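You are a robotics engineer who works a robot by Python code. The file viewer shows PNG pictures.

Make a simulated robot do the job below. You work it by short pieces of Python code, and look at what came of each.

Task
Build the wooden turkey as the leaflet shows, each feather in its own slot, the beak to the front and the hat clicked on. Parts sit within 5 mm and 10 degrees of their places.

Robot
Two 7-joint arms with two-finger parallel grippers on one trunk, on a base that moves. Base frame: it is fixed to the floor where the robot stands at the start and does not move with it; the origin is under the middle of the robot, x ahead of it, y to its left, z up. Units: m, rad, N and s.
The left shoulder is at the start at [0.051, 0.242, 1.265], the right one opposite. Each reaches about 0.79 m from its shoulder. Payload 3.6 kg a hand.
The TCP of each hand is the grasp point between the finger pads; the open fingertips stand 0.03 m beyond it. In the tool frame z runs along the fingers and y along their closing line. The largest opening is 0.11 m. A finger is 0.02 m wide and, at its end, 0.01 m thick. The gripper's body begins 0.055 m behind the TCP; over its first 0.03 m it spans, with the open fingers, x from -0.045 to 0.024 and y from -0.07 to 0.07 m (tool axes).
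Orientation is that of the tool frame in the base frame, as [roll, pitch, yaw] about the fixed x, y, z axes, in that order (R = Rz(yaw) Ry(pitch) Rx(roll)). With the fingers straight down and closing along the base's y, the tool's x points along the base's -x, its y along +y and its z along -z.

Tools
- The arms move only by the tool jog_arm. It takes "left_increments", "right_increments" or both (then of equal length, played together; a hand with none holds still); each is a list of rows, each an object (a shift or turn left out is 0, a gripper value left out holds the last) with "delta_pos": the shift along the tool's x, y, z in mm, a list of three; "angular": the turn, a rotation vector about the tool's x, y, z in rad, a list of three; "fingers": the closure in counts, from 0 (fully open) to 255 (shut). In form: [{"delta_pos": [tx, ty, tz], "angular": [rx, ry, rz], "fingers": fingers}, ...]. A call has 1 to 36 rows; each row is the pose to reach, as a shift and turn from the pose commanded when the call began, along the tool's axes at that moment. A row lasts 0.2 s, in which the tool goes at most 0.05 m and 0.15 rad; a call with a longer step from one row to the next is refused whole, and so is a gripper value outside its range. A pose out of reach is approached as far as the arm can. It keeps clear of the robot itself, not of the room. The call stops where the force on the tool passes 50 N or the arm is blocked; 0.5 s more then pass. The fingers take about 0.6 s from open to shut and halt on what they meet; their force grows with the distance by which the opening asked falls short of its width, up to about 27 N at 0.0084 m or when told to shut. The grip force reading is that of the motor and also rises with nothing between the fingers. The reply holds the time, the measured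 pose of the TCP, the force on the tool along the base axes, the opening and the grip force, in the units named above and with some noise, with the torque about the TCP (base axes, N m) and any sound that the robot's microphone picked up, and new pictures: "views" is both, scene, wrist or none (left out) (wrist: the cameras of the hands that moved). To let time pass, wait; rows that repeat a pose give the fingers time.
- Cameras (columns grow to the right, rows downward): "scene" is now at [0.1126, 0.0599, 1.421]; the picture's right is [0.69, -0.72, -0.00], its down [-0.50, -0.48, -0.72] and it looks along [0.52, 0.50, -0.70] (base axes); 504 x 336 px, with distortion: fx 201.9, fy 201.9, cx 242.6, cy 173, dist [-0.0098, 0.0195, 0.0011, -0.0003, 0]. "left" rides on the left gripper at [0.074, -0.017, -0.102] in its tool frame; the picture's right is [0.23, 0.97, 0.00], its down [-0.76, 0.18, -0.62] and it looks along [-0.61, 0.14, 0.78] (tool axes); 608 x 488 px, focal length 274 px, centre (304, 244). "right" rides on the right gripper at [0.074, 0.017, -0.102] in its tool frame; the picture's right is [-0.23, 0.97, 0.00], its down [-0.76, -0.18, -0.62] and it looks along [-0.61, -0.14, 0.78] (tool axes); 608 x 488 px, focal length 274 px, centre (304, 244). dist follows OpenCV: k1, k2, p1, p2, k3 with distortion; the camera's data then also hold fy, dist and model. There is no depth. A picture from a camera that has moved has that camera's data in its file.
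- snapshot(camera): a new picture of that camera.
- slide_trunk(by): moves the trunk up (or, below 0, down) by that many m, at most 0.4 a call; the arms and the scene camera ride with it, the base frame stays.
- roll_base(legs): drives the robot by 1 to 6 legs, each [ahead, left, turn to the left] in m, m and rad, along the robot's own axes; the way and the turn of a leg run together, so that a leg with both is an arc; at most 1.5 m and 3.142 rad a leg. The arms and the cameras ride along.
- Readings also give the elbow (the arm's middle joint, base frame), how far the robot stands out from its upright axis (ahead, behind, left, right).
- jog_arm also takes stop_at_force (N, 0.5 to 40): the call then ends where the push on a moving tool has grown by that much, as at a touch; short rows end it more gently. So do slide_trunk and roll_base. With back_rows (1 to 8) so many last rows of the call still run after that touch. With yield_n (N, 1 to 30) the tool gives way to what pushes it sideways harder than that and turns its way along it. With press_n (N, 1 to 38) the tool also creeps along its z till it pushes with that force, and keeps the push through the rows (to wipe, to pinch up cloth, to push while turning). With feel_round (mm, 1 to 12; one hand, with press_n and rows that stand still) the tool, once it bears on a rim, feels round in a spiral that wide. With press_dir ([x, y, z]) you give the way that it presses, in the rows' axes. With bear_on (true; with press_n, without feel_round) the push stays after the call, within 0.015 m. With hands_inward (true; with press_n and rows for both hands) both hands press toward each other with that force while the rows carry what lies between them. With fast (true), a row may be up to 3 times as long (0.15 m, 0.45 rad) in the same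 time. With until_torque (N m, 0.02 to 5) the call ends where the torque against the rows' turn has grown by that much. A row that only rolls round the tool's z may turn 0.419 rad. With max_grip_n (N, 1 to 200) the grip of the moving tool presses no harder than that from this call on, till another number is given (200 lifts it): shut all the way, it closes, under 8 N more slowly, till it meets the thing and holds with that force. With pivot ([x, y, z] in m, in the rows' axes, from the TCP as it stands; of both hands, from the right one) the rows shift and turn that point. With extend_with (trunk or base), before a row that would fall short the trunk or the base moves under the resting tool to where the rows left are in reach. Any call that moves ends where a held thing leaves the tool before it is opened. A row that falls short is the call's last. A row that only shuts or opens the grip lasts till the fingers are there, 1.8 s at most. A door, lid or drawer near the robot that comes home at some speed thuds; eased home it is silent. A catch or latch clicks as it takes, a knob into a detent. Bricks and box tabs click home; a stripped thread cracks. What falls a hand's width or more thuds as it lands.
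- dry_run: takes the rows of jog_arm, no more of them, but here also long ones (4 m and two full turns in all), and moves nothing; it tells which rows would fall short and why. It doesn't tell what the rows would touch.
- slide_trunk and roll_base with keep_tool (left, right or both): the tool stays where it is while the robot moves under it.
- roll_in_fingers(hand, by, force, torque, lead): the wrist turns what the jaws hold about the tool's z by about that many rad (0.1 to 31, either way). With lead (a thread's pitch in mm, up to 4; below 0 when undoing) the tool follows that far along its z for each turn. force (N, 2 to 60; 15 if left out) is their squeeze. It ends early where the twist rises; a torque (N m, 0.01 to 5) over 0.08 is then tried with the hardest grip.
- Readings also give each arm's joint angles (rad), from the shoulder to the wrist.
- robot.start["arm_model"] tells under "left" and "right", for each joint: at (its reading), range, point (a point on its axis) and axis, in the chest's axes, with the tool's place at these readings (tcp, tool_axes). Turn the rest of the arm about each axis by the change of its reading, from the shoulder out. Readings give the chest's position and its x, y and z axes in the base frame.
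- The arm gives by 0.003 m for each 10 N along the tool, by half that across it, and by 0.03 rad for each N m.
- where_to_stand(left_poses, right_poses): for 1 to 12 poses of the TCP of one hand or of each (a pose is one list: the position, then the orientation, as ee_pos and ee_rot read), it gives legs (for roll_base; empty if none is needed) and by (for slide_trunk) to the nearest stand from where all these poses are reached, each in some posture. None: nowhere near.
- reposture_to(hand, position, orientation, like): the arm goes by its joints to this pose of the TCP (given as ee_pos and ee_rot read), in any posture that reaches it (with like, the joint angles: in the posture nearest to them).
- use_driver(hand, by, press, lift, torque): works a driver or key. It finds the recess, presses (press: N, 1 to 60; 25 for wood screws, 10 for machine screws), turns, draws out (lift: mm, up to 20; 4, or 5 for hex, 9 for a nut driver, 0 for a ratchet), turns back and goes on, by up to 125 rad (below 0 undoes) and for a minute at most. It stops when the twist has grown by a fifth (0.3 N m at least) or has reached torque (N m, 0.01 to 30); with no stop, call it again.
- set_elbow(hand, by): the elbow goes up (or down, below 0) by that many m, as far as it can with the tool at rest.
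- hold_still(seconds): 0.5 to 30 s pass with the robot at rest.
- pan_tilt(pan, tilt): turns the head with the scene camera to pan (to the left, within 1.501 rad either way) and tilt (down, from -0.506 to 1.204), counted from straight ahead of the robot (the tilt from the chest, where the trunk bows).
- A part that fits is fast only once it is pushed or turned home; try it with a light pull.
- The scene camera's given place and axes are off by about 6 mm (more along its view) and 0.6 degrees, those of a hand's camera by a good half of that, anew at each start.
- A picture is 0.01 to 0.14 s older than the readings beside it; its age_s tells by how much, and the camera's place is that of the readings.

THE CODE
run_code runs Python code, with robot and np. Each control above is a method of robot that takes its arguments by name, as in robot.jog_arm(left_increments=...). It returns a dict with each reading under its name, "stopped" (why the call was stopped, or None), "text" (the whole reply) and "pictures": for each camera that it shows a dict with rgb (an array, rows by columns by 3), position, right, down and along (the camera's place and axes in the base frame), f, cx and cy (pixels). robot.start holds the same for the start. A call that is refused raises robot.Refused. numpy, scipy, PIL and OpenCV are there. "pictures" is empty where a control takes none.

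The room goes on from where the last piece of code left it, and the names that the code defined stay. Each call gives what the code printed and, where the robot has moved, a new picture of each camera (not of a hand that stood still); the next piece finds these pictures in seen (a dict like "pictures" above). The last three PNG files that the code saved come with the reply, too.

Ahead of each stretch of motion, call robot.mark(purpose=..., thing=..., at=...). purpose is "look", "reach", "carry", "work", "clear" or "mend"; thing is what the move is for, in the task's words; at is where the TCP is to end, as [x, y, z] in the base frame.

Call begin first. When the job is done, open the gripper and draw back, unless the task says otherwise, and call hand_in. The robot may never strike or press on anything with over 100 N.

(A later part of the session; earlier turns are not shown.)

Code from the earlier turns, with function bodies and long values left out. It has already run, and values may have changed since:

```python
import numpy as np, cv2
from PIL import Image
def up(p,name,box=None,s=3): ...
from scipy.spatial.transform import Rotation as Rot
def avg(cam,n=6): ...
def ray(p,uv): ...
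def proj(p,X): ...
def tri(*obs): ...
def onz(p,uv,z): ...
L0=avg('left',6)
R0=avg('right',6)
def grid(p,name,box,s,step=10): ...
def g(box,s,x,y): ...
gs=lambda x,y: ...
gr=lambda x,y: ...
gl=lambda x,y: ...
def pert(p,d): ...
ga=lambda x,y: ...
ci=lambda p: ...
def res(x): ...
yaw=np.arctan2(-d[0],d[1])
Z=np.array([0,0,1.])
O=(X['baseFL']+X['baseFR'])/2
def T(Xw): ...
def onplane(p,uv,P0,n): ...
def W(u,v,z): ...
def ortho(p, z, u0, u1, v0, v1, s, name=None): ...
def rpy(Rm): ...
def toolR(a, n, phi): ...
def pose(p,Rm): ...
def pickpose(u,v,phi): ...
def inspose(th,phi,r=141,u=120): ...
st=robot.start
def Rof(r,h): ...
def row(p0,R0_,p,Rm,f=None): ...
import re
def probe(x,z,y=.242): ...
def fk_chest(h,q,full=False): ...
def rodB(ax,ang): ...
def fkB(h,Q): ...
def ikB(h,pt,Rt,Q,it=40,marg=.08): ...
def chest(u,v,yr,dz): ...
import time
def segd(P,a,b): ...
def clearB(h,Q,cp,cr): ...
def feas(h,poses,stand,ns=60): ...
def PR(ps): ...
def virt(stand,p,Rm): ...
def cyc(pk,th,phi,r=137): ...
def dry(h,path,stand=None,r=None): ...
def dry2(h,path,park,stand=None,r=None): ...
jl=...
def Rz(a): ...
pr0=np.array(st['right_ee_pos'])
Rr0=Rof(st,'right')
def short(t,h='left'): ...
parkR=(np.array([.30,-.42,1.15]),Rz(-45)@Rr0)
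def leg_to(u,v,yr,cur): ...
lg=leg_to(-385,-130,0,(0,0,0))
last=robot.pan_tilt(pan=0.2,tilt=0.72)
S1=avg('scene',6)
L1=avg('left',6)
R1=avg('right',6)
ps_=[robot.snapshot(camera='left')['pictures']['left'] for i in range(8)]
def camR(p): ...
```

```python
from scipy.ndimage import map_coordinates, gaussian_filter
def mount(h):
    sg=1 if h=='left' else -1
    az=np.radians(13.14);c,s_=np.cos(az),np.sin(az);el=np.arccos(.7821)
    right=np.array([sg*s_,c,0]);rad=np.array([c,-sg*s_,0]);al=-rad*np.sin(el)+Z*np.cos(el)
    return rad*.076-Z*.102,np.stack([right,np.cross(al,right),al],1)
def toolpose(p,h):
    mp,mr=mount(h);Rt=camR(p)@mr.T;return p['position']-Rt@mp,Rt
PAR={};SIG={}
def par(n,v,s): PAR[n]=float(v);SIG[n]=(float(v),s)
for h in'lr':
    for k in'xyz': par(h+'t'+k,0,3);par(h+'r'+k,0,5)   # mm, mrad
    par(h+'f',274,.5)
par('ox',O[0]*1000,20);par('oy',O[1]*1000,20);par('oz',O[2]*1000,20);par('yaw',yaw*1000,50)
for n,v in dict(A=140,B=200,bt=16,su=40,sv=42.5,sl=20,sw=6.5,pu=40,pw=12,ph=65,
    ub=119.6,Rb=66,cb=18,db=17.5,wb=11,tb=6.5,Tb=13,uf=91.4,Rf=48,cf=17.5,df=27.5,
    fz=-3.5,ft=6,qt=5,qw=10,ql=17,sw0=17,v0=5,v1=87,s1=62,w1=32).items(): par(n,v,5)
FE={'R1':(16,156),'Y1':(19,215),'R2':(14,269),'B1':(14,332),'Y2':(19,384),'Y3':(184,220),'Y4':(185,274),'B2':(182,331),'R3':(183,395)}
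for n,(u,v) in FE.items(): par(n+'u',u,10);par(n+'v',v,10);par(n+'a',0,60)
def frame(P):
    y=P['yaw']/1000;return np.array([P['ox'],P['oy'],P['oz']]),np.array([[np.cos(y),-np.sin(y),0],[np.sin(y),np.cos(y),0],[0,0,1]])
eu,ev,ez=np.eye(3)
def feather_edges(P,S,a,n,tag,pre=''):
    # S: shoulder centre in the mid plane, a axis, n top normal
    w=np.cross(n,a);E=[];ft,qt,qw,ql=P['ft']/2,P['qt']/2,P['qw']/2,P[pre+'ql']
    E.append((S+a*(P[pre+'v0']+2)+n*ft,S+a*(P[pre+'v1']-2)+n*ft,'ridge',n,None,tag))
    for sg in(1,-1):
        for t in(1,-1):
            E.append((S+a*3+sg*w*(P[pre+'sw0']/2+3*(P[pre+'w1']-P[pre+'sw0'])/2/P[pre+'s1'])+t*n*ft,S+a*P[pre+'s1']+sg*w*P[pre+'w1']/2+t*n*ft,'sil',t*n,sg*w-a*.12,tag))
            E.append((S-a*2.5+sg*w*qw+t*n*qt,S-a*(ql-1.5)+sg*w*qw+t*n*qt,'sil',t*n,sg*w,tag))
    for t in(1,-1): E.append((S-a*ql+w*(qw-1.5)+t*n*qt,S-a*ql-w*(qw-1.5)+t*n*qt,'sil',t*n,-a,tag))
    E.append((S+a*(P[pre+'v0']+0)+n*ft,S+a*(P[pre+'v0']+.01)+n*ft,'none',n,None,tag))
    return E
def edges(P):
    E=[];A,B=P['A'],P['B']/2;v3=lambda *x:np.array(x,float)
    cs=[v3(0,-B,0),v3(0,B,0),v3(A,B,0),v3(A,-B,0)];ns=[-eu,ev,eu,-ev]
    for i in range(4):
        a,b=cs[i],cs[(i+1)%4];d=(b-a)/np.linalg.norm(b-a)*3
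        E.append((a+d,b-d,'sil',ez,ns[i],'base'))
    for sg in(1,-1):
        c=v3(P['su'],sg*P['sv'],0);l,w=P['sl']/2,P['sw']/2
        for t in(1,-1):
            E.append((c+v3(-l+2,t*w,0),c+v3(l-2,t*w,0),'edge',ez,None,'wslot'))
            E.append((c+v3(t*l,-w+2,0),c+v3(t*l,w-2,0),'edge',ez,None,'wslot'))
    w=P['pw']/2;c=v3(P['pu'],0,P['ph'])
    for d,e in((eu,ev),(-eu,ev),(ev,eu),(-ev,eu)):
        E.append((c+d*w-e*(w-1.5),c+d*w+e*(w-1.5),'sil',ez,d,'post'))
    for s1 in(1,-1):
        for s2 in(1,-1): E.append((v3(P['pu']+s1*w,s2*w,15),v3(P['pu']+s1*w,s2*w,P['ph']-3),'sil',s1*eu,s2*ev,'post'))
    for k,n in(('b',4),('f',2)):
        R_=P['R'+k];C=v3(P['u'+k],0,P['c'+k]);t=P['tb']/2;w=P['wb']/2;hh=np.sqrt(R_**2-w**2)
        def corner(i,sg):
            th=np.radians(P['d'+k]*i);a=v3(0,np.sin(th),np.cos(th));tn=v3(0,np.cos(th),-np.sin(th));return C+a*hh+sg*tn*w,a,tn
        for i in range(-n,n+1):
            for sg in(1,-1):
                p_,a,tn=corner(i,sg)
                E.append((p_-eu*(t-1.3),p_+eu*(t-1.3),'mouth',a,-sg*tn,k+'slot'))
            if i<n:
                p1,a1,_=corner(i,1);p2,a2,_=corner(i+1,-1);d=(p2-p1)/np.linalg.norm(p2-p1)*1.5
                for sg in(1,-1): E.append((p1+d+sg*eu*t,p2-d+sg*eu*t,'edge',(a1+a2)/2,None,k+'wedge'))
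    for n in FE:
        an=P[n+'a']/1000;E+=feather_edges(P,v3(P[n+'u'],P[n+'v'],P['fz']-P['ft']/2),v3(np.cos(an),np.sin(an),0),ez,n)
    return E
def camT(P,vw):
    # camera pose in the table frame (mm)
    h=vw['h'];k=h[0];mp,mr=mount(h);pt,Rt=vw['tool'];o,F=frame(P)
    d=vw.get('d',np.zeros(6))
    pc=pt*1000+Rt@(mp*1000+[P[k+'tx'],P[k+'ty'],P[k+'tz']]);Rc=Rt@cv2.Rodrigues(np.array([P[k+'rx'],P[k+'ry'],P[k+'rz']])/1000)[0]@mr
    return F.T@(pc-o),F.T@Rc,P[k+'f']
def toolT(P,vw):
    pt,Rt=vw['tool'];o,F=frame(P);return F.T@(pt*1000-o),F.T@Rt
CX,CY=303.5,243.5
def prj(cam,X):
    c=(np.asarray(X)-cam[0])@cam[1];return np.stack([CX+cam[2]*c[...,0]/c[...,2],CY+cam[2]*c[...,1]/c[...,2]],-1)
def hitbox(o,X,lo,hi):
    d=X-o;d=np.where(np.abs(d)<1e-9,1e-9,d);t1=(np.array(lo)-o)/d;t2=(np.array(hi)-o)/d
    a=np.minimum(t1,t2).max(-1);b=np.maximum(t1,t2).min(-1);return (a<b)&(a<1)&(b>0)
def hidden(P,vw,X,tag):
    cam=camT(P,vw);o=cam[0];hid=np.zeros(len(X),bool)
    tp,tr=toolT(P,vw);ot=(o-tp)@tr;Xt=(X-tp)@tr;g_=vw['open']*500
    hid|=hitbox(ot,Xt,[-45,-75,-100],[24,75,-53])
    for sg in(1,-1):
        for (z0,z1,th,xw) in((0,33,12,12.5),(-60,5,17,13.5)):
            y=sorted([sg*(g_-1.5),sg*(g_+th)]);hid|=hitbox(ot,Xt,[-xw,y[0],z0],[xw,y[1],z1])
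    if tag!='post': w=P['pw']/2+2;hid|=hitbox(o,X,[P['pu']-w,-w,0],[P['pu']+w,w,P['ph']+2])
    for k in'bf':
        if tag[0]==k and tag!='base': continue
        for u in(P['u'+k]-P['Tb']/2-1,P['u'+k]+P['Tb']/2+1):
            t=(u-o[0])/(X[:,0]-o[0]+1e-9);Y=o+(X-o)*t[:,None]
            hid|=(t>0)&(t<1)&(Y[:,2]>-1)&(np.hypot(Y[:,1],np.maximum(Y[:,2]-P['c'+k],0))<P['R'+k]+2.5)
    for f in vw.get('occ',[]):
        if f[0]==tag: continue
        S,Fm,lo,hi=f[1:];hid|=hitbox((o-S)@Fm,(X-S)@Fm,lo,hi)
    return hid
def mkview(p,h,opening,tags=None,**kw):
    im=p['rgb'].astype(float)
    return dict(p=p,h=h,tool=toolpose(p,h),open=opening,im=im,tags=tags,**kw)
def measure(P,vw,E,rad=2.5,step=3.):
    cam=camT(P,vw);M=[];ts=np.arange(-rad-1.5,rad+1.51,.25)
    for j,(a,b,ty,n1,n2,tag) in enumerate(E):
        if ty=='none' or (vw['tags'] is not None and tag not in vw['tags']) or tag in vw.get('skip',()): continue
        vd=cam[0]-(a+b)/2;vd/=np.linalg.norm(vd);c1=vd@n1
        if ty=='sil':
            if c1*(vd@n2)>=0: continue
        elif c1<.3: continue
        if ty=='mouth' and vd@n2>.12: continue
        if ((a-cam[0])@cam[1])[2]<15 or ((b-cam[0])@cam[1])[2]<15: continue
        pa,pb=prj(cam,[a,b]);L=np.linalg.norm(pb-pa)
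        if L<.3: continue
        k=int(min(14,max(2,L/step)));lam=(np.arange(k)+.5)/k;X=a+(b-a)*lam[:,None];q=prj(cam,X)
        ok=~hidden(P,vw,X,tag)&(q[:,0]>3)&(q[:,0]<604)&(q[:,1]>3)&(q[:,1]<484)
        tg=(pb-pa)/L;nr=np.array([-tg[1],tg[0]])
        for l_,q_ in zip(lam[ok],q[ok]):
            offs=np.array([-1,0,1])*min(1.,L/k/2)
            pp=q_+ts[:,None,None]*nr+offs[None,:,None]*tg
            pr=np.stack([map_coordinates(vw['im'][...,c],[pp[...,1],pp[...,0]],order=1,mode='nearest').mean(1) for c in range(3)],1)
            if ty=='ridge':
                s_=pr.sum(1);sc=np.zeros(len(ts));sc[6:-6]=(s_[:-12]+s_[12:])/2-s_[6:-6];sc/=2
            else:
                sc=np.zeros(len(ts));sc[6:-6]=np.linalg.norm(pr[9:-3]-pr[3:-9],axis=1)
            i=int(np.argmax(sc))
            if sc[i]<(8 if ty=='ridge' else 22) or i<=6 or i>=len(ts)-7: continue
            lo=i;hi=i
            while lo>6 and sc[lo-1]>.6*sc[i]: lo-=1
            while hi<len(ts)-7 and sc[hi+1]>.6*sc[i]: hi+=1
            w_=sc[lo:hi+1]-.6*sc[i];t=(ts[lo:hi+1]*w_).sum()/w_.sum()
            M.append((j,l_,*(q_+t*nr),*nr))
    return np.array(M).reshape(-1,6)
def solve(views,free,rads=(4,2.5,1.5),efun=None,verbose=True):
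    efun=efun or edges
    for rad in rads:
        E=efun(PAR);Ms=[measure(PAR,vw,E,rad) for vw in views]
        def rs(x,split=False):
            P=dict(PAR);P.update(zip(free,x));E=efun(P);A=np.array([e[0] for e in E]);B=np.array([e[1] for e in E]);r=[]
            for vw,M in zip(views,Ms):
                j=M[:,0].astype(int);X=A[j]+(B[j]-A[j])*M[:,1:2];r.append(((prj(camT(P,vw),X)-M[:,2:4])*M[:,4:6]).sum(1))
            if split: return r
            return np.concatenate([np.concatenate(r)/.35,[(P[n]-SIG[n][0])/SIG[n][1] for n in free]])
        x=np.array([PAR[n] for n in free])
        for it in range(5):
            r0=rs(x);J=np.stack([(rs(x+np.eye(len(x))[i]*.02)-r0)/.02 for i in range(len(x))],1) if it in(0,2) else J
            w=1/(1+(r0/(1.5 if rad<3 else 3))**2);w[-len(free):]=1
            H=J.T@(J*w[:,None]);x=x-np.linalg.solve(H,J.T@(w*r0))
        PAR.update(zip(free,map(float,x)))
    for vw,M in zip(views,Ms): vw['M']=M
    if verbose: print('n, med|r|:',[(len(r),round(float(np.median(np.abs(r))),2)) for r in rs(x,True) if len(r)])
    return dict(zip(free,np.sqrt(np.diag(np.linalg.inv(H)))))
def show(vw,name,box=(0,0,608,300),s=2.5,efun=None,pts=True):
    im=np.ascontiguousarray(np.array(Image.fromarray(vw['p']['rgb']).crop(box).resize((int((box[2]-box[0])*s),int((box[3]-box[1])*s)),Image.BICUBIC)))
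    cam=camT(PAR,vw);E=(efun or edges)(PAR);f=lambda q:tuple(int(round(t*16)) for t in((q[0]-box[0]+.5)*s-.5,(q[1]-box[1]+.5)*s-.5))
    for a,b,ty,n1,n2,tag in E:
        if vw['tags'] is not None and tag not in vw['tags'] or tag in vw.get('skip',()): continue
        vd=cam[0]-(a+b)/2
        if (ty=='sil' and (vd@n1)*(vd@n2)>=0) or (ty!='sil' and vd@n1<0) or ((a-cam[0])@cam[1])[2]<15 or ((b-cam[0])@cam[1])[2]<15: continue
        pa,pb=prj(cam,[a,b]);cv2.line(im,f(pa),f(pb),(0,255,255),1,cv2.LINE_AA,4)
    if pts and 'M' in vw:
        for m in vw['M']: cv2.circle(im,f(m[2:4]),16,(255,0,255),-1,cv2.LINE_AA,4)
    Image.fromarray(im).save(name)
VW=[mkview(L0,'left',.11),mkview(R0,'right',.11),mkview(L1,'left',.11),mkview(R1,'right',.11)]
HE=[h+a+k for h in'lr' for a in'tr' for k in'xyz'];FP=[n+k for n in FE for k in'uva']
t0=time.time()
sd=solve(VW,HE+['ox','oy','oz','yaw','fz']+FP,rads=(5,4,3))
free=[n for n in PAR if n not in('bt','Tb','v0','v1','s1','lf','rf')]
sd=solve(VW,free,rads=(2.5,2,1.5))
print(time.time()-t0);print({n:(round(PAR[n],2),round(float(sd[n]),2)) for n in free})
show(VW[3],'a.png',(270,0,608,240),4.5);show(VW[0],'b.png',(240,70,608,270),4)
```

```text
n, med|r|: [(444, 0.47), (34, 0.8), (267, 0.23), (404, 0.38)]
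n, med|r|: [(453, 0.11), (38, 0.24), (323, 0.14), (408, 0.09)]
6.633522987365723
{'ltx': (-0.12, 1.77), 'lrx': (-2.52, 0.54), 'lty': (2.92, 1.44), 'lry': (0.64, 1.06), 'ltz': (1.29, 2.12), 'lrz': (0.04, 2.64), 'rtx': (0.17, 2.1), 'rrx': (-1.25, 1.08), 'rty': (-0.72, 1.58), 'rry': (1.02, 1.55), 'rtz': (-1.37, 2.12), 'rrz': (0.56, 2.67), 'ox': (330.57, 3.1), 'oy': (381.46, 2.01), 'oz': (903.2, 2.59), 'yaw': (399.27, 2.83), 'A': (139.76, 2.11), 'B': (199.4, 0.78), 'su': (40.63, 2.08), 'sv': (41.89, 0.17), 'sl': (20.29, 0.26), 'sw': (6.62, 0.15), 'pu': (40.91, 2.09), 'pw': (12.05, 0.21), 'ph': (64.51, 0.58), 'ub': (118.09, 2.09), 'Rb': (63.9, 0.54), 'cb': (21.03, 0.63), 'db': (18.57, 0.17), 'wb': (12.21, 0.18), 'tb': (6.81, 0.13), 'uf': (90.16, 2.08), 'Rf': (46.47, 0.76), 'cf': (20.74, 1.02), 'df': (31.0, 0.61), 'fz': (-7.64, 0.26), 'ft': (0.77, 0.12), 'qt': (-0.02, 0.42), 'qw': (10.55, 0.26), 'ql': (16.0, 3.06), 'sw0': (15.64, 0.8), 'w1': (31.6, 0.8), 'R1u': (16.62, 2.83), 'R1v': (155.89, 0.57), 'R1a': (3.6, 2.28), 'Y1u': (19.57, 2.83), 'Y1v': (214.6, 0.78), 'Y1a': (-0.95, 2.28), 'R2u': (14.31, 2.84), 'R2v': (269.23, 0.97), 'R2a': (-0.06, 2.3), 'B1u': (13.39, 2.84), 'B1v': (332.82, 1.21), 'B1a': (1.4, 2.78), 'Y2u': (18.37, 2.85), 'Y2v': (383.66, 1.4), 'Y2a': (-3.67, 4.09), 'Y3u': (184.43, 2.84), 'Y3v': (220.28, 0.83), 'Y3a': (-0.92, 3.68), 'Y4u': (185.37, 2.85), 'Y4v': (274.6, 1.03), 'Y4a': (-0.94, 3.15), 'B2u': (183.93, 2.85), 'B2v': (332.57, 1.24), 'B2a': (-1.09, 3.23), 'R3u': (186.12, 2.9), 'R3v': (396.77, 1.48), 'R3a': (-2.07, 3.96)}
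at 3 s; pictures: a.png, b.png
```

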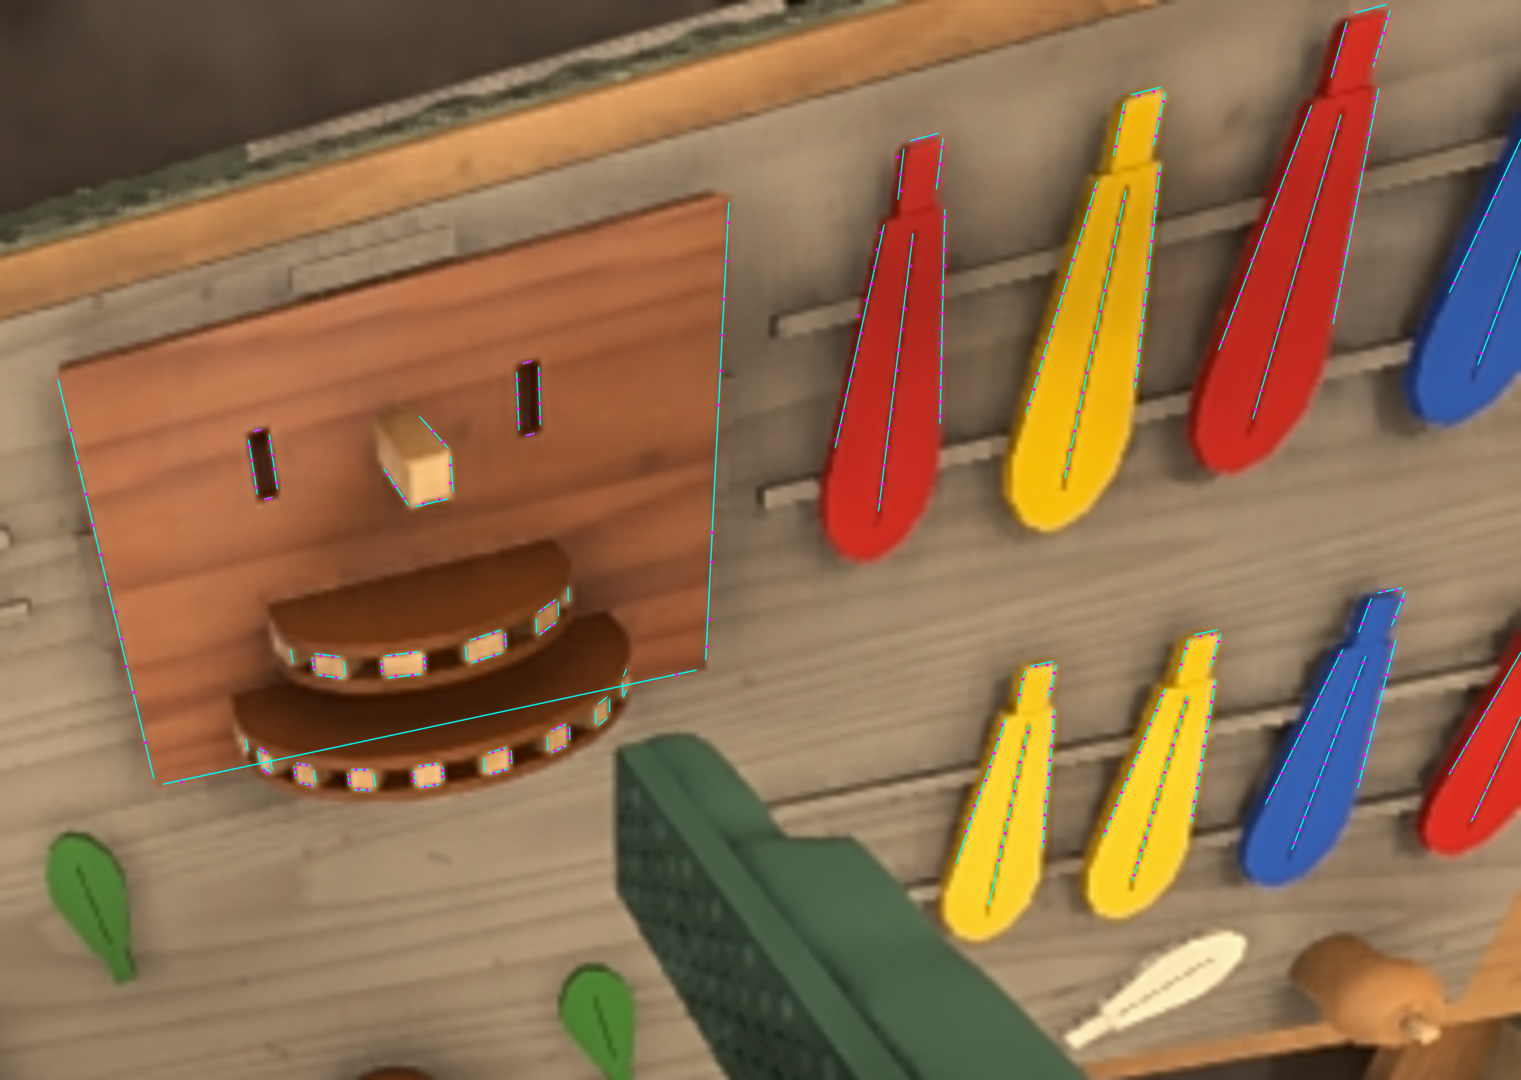

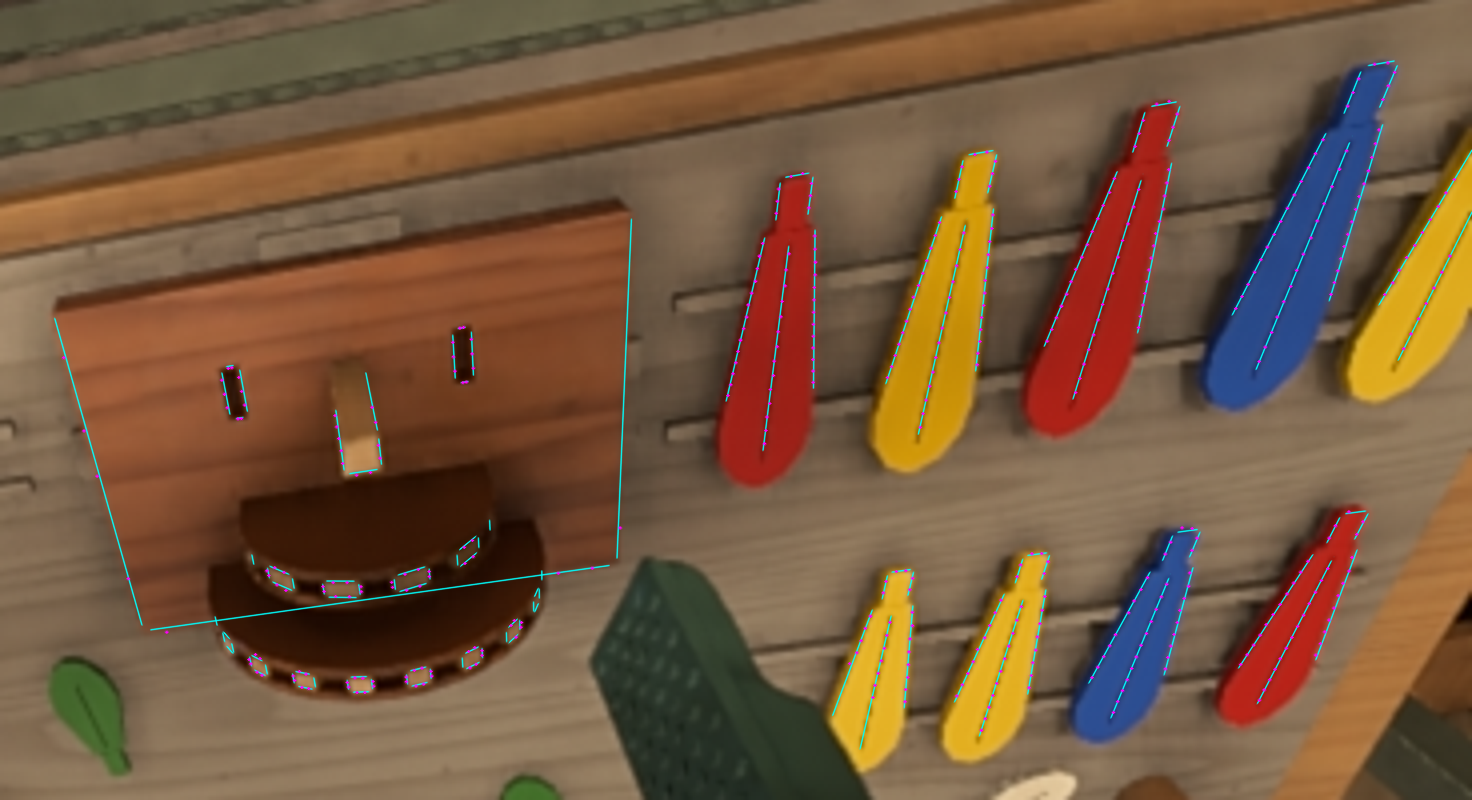

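```python
def rect(vw,o,ex,ey,xr,yr,s,name=None,cam=None,st_=10):
    # picture of plane o+x*ex+y*ey ; x to the right, y up
    xs=xr[0]+(np.arange(int((xr[1]-xr[0])*s))+.5)/s;ys=yr[1]-(np.arange(int((yr[1]-yr[0])*s))+.5)/s
    xx,yy=np.meshgrid(xs,ys);q=prj(cam or camT(PAR,vw),np.array(o)+xx[...,None]*np.array(ex)+yy[...,None]*np.array(ey)).astype(np.float32)
    im=cv2.remap(vw['p']['rgb'],q[...,0],q[...,1],cv2.INTER_CUBIC)
    for x in np.arange(np.ceil(xr[0]/st_)*st_,xr[1],st_):
        for y in np.arange(np.ceil(yr[0]/st_)*st_,yr[1],st_): cv2.circle(im,(int((x-xr[0])*s),int((yr[1]-y)*s)),1,(0,255,255),-1)
        cv2.putText(im,'%g'%x,(int((x-xr[0])*s)-8,12),0,.4,(0,255,255),1)
    for y in np.arange(np.ceil(yr[0]/st_)*st_,yr[1],st_): cv2.putText(im,'%g'%y,(2,int((yr[1]-y)*s)+4),0,.4,(0,255,255),1)
    if name: Image.fromarray(im).save(name)
    return im
ims=[rect(VW[i],[PAR[n+'u'],PAR[n+'v'],PAR['fz']],eu,ev,(-25,110),(-24,24),8) for i,n in((2,'Y1'),(3,'Y1'),(3,'R1'))]
Image.fromarray(np.vstack(ims)).save('a.png')
def camTool(h):
    k=h[0];mp,mr=mount(h);P=PAR
    return mp*1000+[P[k+'tx'],P[k+'ty'],P[k+'tz']],cv2.Rodrigues(np.array([P[k+'rx'],P[k+'ry'],P[k+'rz']])/1000)[0]@mr,P[k+'f']
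ims=[rect(VW[2],[0,sg*55,0],eu,ez,(-30,30),(-40,45),9,cam=camTool('left')) for sg in(1,-1)]
Image.fromarray(np.hstack(ims)).save('b.png')
rect(VW[2],[10,0,0],ev,ez,(-90,90),(-70,45),7,'c.png',cam=camTool('left'))
```

```text
at 3 s; pictures: a.png, b.png, c.png
```

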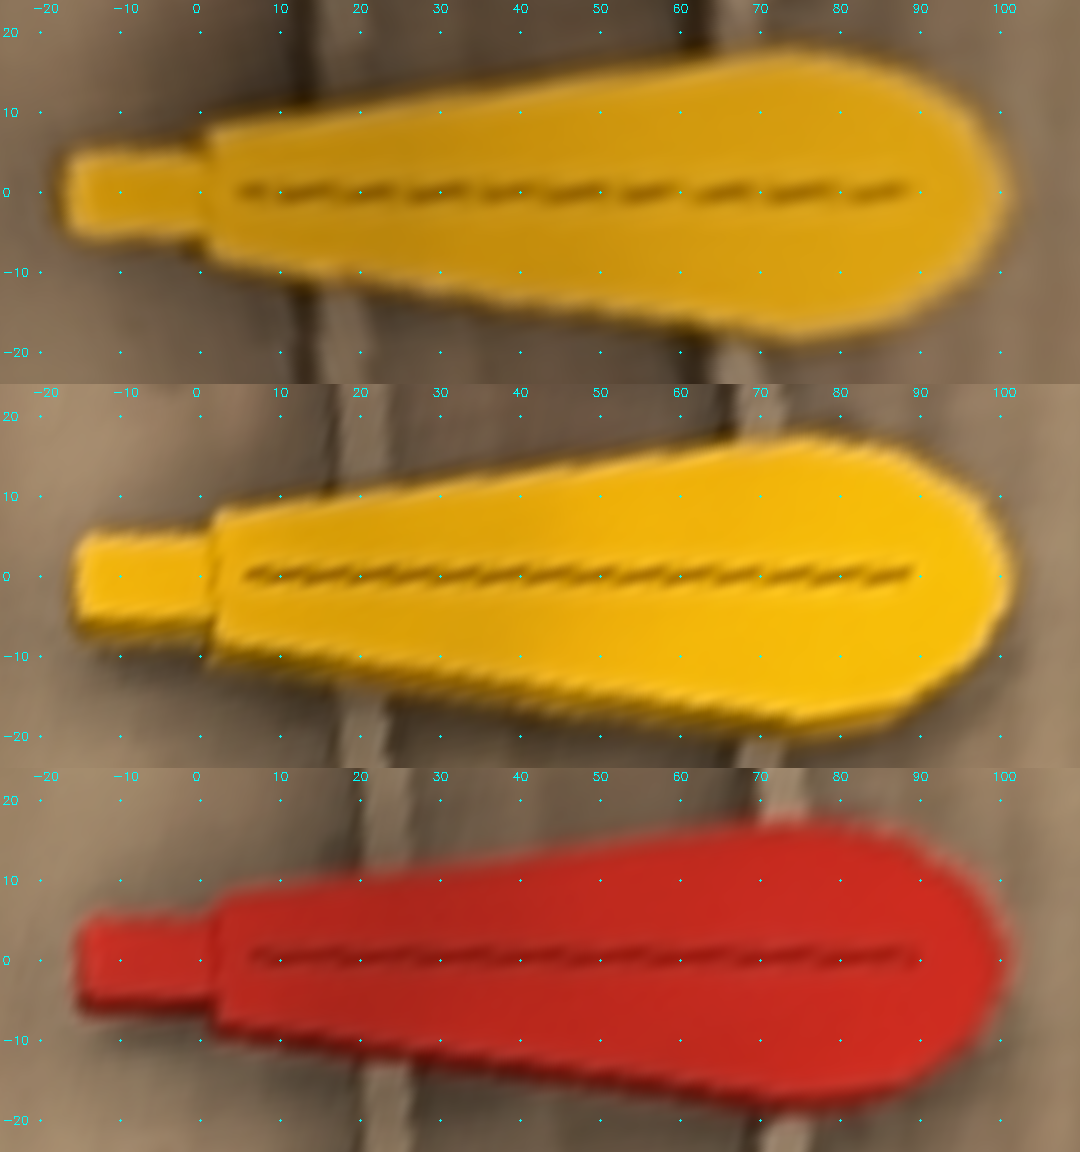

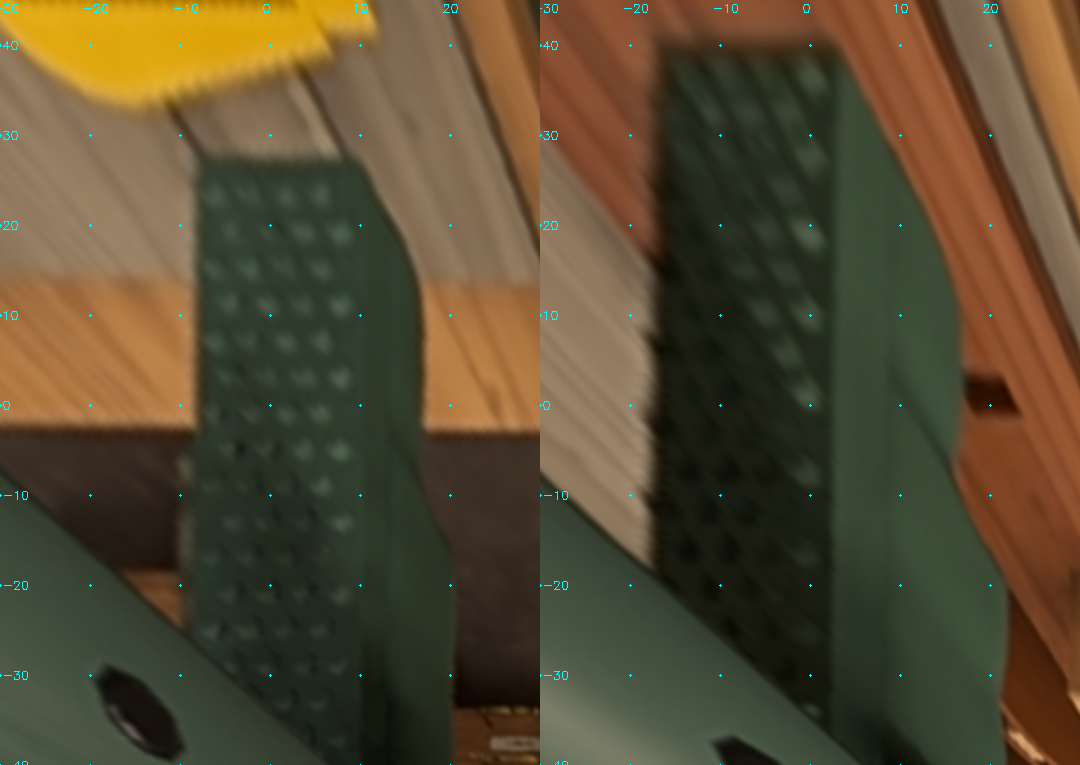

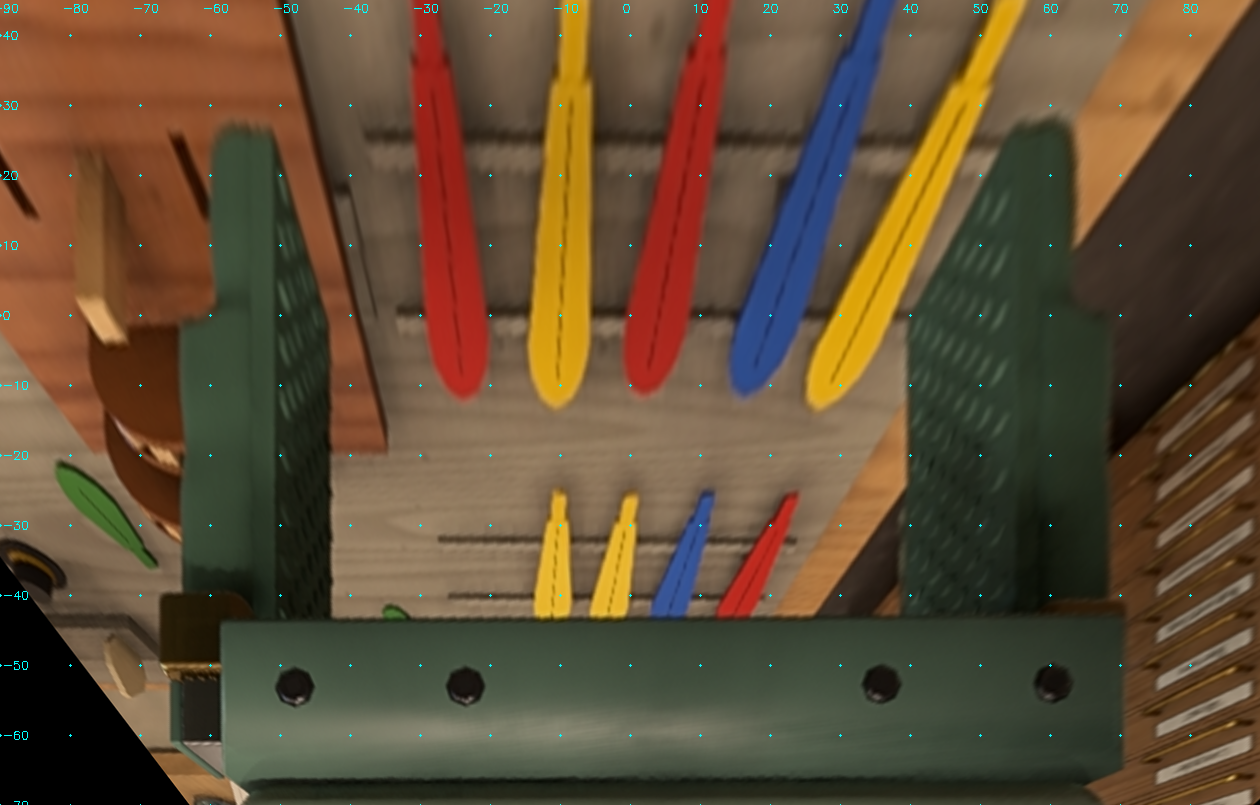

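```python
for n,v,s_ in(('gw',20,2),('gz',30,.7),('gy',0,1.5)): par(n,v,s_)
par('ft',6,.3);par('qt',5,.3);par('s1',70,1);par('w1',33.3,2);par('ql',17,.3);par('fz',-7,5)
def measure(P,vw,E,rad=2.5,step=3.):
    cam0=camT(P,vw);M=[];ts=np.arange(-rad-1.5,rad+1.51,.25)
    for j,(a,b,ty,n1,n2,tag) in enumerate(E):
        cam=cam0
        if ty=='none' or (vw['tags'] is not None and tag not in vw['tags']) or tag in vw.get('skip',()): continue
        if tag=='finger':
            if not vw.get('fing'): continue
            a,b=fingpt(P,vw,a),fingpt(P,vw,b)
        else:
            vd=cam[0]-(a+b)/2;dist=np.linalg.norm(vd);vd/=dist;c1=vd@n1
            if ty=='sil':
                c2=vd@n2
                if c1*c2>=0: continue
                if tag[0].isupper() and abs(c2)<abs(c1) and c2>0 and 1.0<5*c2*274/dist<3.5: continue
            elif c1<.3: continue
            if ty=='mouth' and vd@n2>.12: continue
        if ((a-cam[0])@cam[1])[2]<15 or ((b-cam[0])@cam[1])[2]<15: continue
        pa,pb=prj(cam,[a,b]);L=np.linalg.norm(pb-pa)
        if L<.3: continue
        k=int(min(14,max(2,L/step)));lam=(np.arange(k)+.5)/k;X=a+(b-a)*lam[:,None];q=prj(cam,X)
        ok=(q[:,0]>3)&(q[:,0]<604)&(q[:,1]>3)&(q[:,1]<484)
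        if tag!='finger': ok&=~hidden(P,vw,X,tag)
        tg=(pb-pa)/L;nr=np.array([-tg[1],tg[0]])
        for l_,q_ in zip(lam[ok],q[ok]):
            offs=np.array([-1,0,1])*min(1.,L/k/2)
            pp=q_+ts[:,None,None]*nr+offs[None,:,None]*tg
            pr=np.stack([map_coordinates(vw['im'][...,c],[pp[...,1],pp[...,0]],order=1,mode='nearest').mean(1) for c in range(3)],1)
            if ty=='ridge':
                s_=pr.sum(1);sc=np.zeros(len(ts));sc[6:-6]=(s_[:-12]+s_[12:])/2-s_[6:-6];sc/=2
            else:
                sc=np.zeros(len(ts));sc[6:-6]=np.linalg.norm(pr[9:-3]-pr[3:-9],axis=1)
            i=int(np.argmax(sc))
            if sc[i]<(8 if ty=='ridge' else 20) or i<=6 or i>=len(ts)-7: continue
            lo=i;hi=i
            while lo>6 and sc[lo-1]>.6*sc[i]: lo-=1
            while hi<len(ts)-7 and sc[hi+1]>.6*sc[i]: hi+=1
            w_=sc[lo:hi+1]-.6*sc[i];t=(ts[lo:hi+1]*w_).sum()/w_.sum()
            M.append((j,l_,*(q_+t*nr),*nr))
    return np.array(M).reshape(-1,6)
def fingpt(P,vw,a):
    tp,tr=toolT(P,vw);a=np.array(a,float);a[...,1]=np.sign(a[...,1])*(vw['open']*500+P['gy']);return tp+a@tr.T
_edges0=edges
def edges(P):
    E=_edges0(P);w=P['gw']/2
    for sg in(1.,-1.):
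        E.append((np.array([-w,sg,P['gz']-2]),np.array([-w,sg,-5]),'edge',ez,None,'finger'))
        E.append((np.array([-w+1.5,sg,P['gz']]),np.array([w-1.5,sg,P['gz']]),'edge',ez,None,'finger'))
        E.append((np.array([w,sg,P['gz']-2]),np.array([w,sg,-25]),'edge',ez,None,'finger'))
    for n in FE:
        an=P[n+'a']/1000;E+=tip_edges(P,np.array([P[n+'u'],P[n+'v'],P['fz']-P['ft']/2]),np.array([np.cos(an),np.sin(an),0]),ez,n)
    return E
par('sm',75,2);par('Lb',100,2);par('wm',34.5,2)
def tip_edges(P,S,a,n,tag,pre=''):
    w=np.cross(n,a);E=[];an=np.radians([0,30,60,90])
    for sg in(1,-1):
        vs=[S+a*(P[pre+'sm']+(P[pre+'Lb']-P[pre+'sm'])*np.sin(t))+sg*w*P[pre+'wm']/2*np.cos(t) for t in an]
        for i in range(3):
            d=vs[i+1]-vs[i];nn=np.cross(d,n)*-sg;nn/=np.linalg.norm(nn)
            for t in(1,-1): E.append((vs[i]+d*.15+t*n*P['ft']/2,vs[i+1]-d*.15+t*n*P['ft']/2,'sil',t*n,nn,tag))
    return E
def solve(views,free,rads=(4,2.5,1.5),efun=None,verbose=True):
    efun=efun or edges
    for rad in rads:
        E=efun(PAR);Ms=[measure(PAR,vw,E,rad) for vw in views];isf=np.array([e[5]=='finger' for e in E])
        def rs(x,split=False):
            P=dict(PAR);P.update(zip(free,x));E=efun(P);A=np.array([e[0] for e in E]);B=np.array([e[1] for e in E]);r=[]
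            for vw,M in zip(views,Ms):
                j=M[:,0].astype(int);X=A[j]+(B[j]-A[j])*M[:,1:2]
                if isf[j].any(): X[isf[j]]=fingpt(P,vw,X[isf[j]])
                r.append(((prj(camT(P,vw),X)-M[:,2:4])*M[:,4:6]).sum(1))
            if split: return r
            return np.concatenate([np.concatenate(r)/.35,[(P[n]-SIG[n][0])/SIG[n][1] for n in free]])
        x=np.array([PAR[n] for n in free])
        for it in range(5):
            r0=rs(x);J=np.stack([(rs(x+np.eye(len(x))[i]*.02)-r0)/.02 for i in range(len(x))],1) if it==0 else J
            w=1/(1+(r0/(1.5 if rad<3 else 3 if rad<6 else 10))**2);w[-len(free):]=1
            H=J.T@(J*w[:,None]);x=x-np.linalg.solve(H,J.T@(w*r0))
        PAR.update(zip(free,map(float,x)))
    for vw,M in zip(views,Ms): vw['M']=M
    if verbose: print('n, med|r|:',[(len(r),round(float(np.median(np.abs(r))),2)) for r in rs(x,True) if len(r)])
    return dict(zip(free,np.sqrt(np.diag(np.linalg.inv(H)))))
def show(vw,name,box=(0,0,608,300),s=2.5,efun=None,pts=True):
    im=np.ascontiguousarray(np.array(Image.fromarray(vw['p']['rgb']).crop(box).resize((int((box[2]-box[0])*s),int((box[3]-box[1])*s)),Image.BICUBIC)))
    cam=camT(PAR,vw);E=(efun or edges)(PAR);f=lambda q:tuple(int(np.clip(round(t*16),-1e6,1e6)) for t in((q[0]-box[0]+.5)*s-.5,(q[1]-box[1]+.5)*s-.5))
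    for a,b,ty,n1,n2,tag in E:
        if vw['tags'] is not None and tag not in vw['tags'] or tag in vw.get('skip',()): continue
        if tag=='finger':
            if not vw.get('fing'): continue
            a,b=fingpt(PAR,vw,a),fingpt(PAR,vw,b)
        else:
            vd=cam[0]-(a+b)/2
            if (ty=='sil' and (vd@n1)*(vd@n2)>=0) or (ty!='sil' and vd@n1<0) or ((a-cam[0])@cam[1])[2]<15 or ((b-cam[0])@cam[1])[2]<15: continue
        pa,pb=prj(cam,[a,b]);cv2.line(im,f(pa),f(pb),(0,255,255),1,cv2.LINE_AA,4)
    if pts and 'M' in vw:
        for m in vw['M']: cv2.circle(im,f(m[2:4]),16,(255,0,255),-1,cv2.LINE_AA,4)
    Image.fromarray(im).save(name)
for vw in VW: vw['fing']=True
PAR['lty']=0.5;PAR['gw']=19
for n in FE: PAR[n+'u']+=.8
fv=[dict(v,tags={'finger'}) for v in VW]
print(solve(fv,['ltx','lty','ltz','rtx','rty','rtz','gw','gy'],rads=(9,6,3,2)),[round(PAR[k],2) for k in['ltx','lty','ltz','rtx','rty','rtz','gw','gy']])
solve(VW,['ox','oy','oz','yaw','fz']+FP,rads=(4,))
FIX=('bt','Tb','v0','v1','s1','lf','rf')
free=[n for n in PAR if n not in FIX]
sd=solve(VW,free,rads=(3,2,1.5))
def rep(names,sd): print(', '.join('%s %.2f±%.2f'%(n,PAR[n],sd.get(n,0)) for n in names))
rep(free,sd)
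show(VW[2],'a.png',(40,100,480,310),3.5);show(VW[3],'b.png',(150,0,608,280),3.3)
```

```text
n, med|r|: [(57, 0.21), (68, 0.12), (58, 0.2), (60, 0.13)]
{'ltx': np.float64(0.9222742949825666), 'lty': np.float64(0.206613885831422), 'ltz': np.float64(1.6089222665427774), 'rtx': np.float64(0.9342795788063417), 'rty': np.float64(0.19298629030726325), 'rtz': np.float64(1.6532267066441133), 'gw': np.float64(0.23336315645017064), 'gy': np.float64(0.6660002051814801)} [0.7, 0.58, 1.39, 1.75, -1.66, -2.16, 18.6, -0.93]
n, med|r|: [(510, 0.51), (111, 0.21), (439, 0.22), (458, 0.3)]
n, med|r|: [(517, 0.14), (107, 0.11), (439, 0.16), (454, 0.12)]
ltx 0.89±0.77, lrx -4.50±0.42, lty 0.67±0.20, lry -1.73±0.75, ltz 1.84±1.33, lrz 2.92±0.52, rtx 1.74±0.76, rrx 0.80±0.33, rty -1.18±0.17, rry -0.48±0.83, rtz -1.83±1.36, rrz 3.01±0.48, ox 331.04±1.94, oy 379.93±0.79, oz 903.51±1.84, yaw 397.27±1.08, A 139.64±1.88, B 199.44±0.34, su 40.05±1.86, sv 41.80±0.10, sl 20.29±0.24, sw 6.61±0.15, pu 39.98±1.87, pw 12.08±0.21, ph 64.36±0.51, ub 117.32±1.86, Rb 63.63±0.47, cb 21.45±0.62, db 18.58±0.17, wb 12.08±0.17, tb 6.83±0.13, uf 89.46±1.86, Rf 46.62±0.70, cf 20.62±0.99, df 30.73±0.58, fz -7.06±0.24, ft 2.38±0.14, qt 4.26±0.26, qw 9.03±0.21, ql 16.92±0.29, sw0 15.75±0.18, w1 34.03±0.17, R1u 17.69±1.87, R1v 155.70±0.23, R1a -0.17±2.08, Y1u 20.98±1.87, Y1v 214.17±0.31, Y1a -0.37±2.15, R2u 15.13±1.88, R2v 268.54±0.38, R2a 0.61±2.18, B1u 14.98±1.89, B1v 332.15±0.48, B1a 2.02±2.52, Y2u 20.37±1.91, Y2v 383.53±0.57, Y2a -6.78±3.73, Y3u 185.89±1.93, Y3v 219.94±0.37, Y3a -0.11±3.86, Y4u 187.79±1.89, Y4v 274.15±0.44, Y4a 1.25±2.90, B2u 185.59±1.90, B2v 331.85±0.51, B2a 2.64±2.99, R3u 185.84±1.91, R3v 396.95±0.62, R3a -9.53±3.62, gw 18.69±0.20, gz 29.98±0.68, gy -0.99±0.54, sm 72.66±0.97, Lb 99.51±0.38, wm 34.78±0.37
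at 3 s; pictures: a.png, b.png
```

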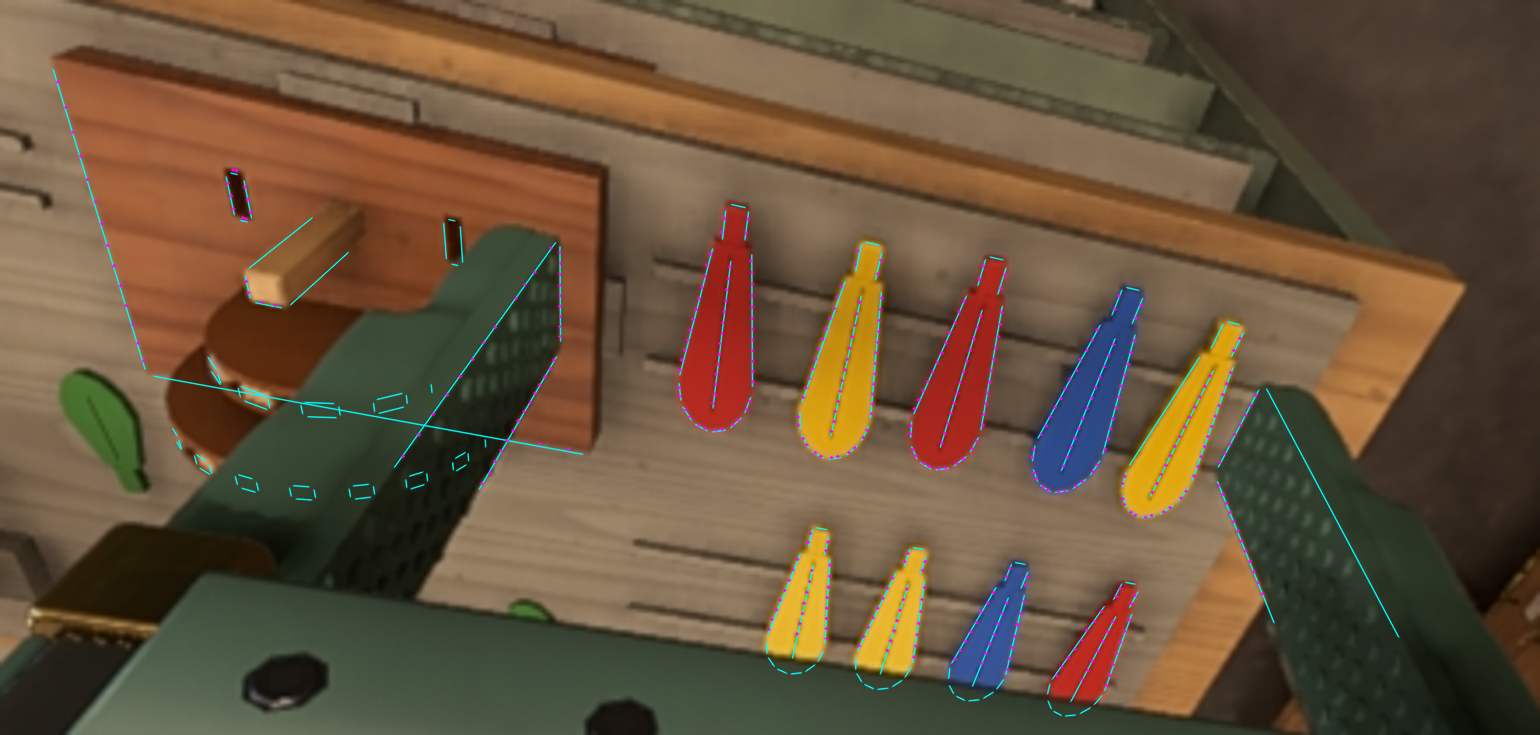

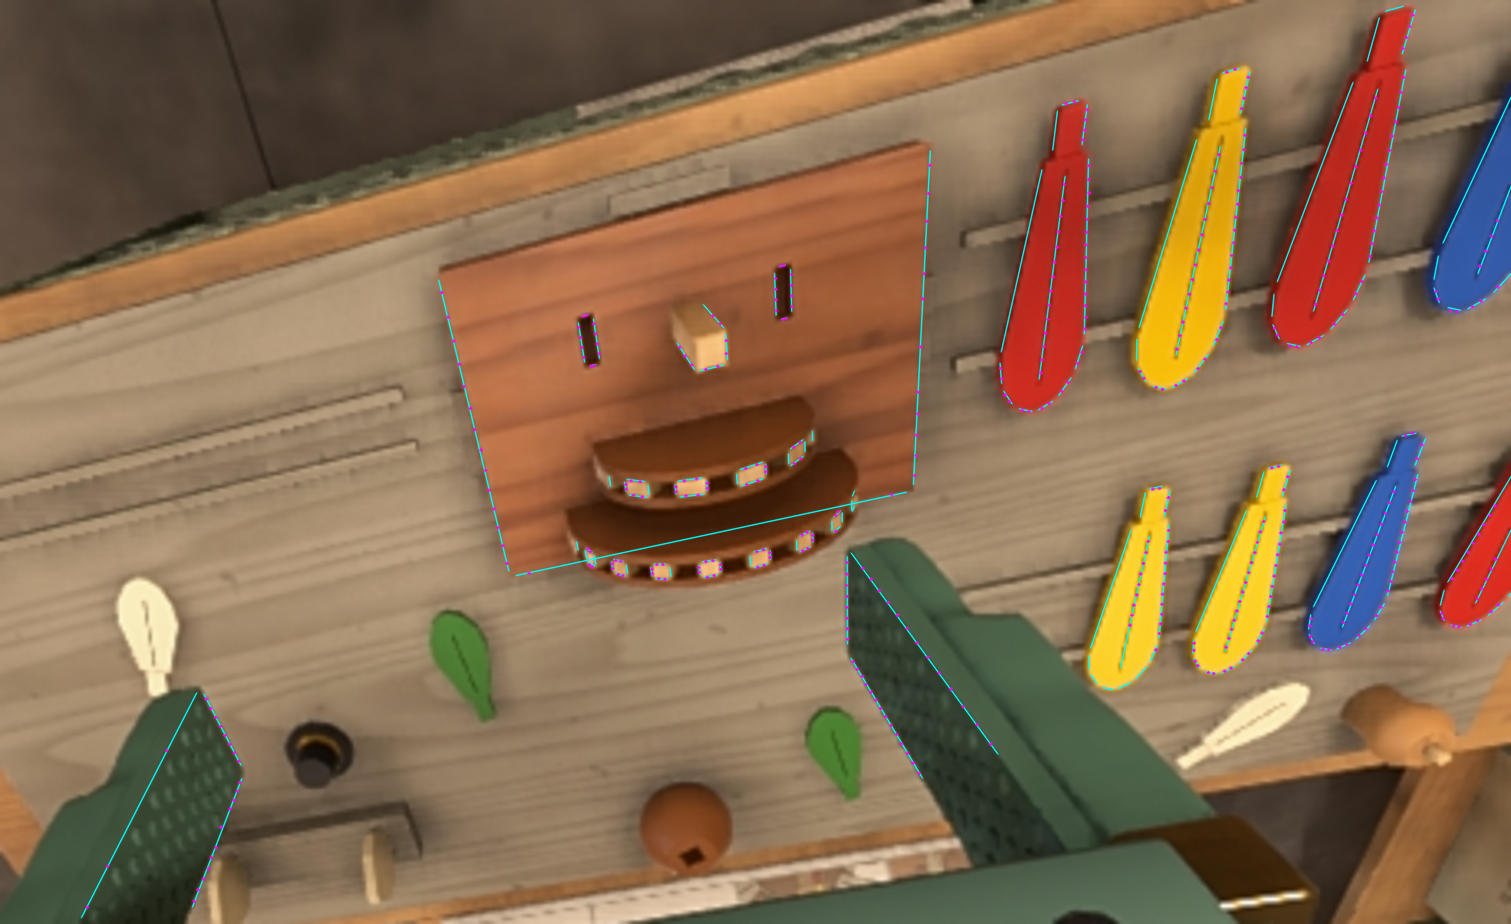

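```python
def cur(h):
    p=robot.snapshot(camera=h)['pictures'][h];pt,Rt=toolpose(p,h);o,F=frame(PAR);return F.T@(pt*1000-o),F.T@Rt
def toW(p): o,F=frame(PAR);return [float(t) for t in (o+F@np.array(p))/1000]
def cnt(mm): return float(np.clip(255*(1-mm/110),0,255))
def dense(way,blend):
    # way: [(p,R)], corners rounded by blend (share of the shorter leg)
    out=[];n=len(way);L=[max(np.linalg.norm(way[i+1][0]-way[i][0]),300*Rot.from_matrix(way[i][1].T@way[i+1][1]).magnitude(),1e-6) for i in range(n-1)]
    def mix(A,B,t): return A[0]+(B[0]-A[0])*t,A[1]@Rot.from_rotvec(Rot.from_matrix(A[1].T@B[1]).as_rotvec()*t).as_matrix()
    A=way[0]
    for i in range(1,n):
        if i<n-1:
            b=blend*min(L[i-1],L[i]);B=mix(way[i],way[i-1],b/L[i-1]);C=mix(way[i],way[i+1],b/L[i])
        else: B=way[i]
        out+=[mix(A,B,t) for t in np.linspace(0,1,25)]
        if i<n-1: out+=[mix(mix(B,way[i],t),mix(way[i],C,t),t) for t in np.linspace(0,1,20)];A=C
    return out,mix
def sample(way,vm=42,wm=.135,blend=.45,N=None):
    D,mix=dense(way,blend)
    ds=[max(np.linalg.norm(D[i+1][0]-D[i][0])/vm,Rot.from_matrix(D[i][1].T@D[i+1][1]).magnitude()/wm)+1e-9 for i in range(len(D)-1)]
    s=np.r_[0,np.cumsum(ds)];S=s[-1]
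    def prof(n): k=np.arange(n);return np.minimum(np.minimum((k+1)/2.,(n-k)/2.6),1.)
    n=1
    while prof(n).sum()<S: n+=1
    n=max(n,N or 0);t=np.cumsum(prof(n));t*=S/t[-1];out=[]
    for x in t:
        i=min(np.searchsorted(s,x)-1,len(D)-2);out.append(mix(D[i],D[i+1],min(1,(x-s[i])/ds[i])))
    return out
def mkrows(c,poses,op=None,op0=None):
    rows=[]
    for i,(p,Rm) in enumerate(poses):
        d={'delta_pos':[float(t) for t in c[1].T@(p-c[0])],'angular':[float(t) for t in Rot.from_matrix(c[1].T@Rm).as_rotvec()]}
        if op is not None and i>=(op0 or 0): d['fingers']=int(round(cnt(op)))
        rows.append(d)
    return rows
def plan(ways,ops=None,**kw):
    cs={h:cur(h) for h in ways};N=max(len(sample([cs[h]]+ways[h],**kw)) for h in ways)
    return {h+'_increments':mkrows(cs[h],sample([cs[h]]+ways[h],N=N,**kw),*((ops or {}).get(h) or (None,))) for h in ways}
def brief(r,hs=('left','right')):
    print('t',r['time'],'stopped:',r['stopped'])
    for h in hs: print(' ',h,'F',r[h+'_contact_force'],'open',r[h+'_opening'],'grip',r[h+'_grip_force'],'q',r[h+'_joint angles'])
    for l in r['text'].split('\n'):
        if any(w in l.lower() for w in('sound','heard','click','thud','short','slid','left the')): print('  >>',l)
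def go(ways,ops=None,extra=None,check=True,**kw):
    global last
    k=plan(ways,ops,**kw)
    if check:
        t=robot.dry_run(**k)['text']
        if 'every row' not in t: print('NOT RUN:',t);return None
    last=robot.jog_arm(**k,**(extra or {}));brief(last,list(ways));return last
def err(h,tg):
    c=cur(h);return np.round(c[0]-tg[0],2),np.round(Rot.from_matrix(c[1]@tg[1].T).as_rotvec()*1000,1)
def fpose(n): an=PAR[n+'a']/1000;return np.array([PAR[n+'u'],PAR[n+'v'],PAR['fz']-3.]),np.array([np.cos(an),np.sin(an),0]),ez
def grasp_of(S,a,n,phi,sc,depth):
    # deep fingertip corner at s=sc, depth below the mid plane
    Rm=toolR(a,n,np.radians(phi));corner=S+a*sc-n*depth;return corner+Rm[:,0]*10-Rm[:,2]*30,Rm
def Ry_(d): return Rot.from_euler('y',np.radians(d)).as_matrix()
RDn=toolR(eu,ez,0)
G=grasp_of(*fpose('R1'),30,79.5,5.5);print(G)
preL=(G[0]+ez*42,G[1])
parkR=(np.array([215,-225,295.]),Rz(18)@Ry_(-43)@RDn)
k=plan({'left':[(np.array([70,175,170.]),G[1]),preL],'right':[parkR]},{'left':(46,)});print(len(k['left_increments']),robot.dry_run(**k)['text'])
```

```text
(array([103.5341, 155.6812,  15.4212]), array([[-0.866 ,  0.0002, -0.5   ],
       [ 0.0001,  1.    ,  0.0001],
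       [ 0.5   , -0.    , -0.866 ]]))
9 every row is in reach
at 3 s; pictures: scene
```

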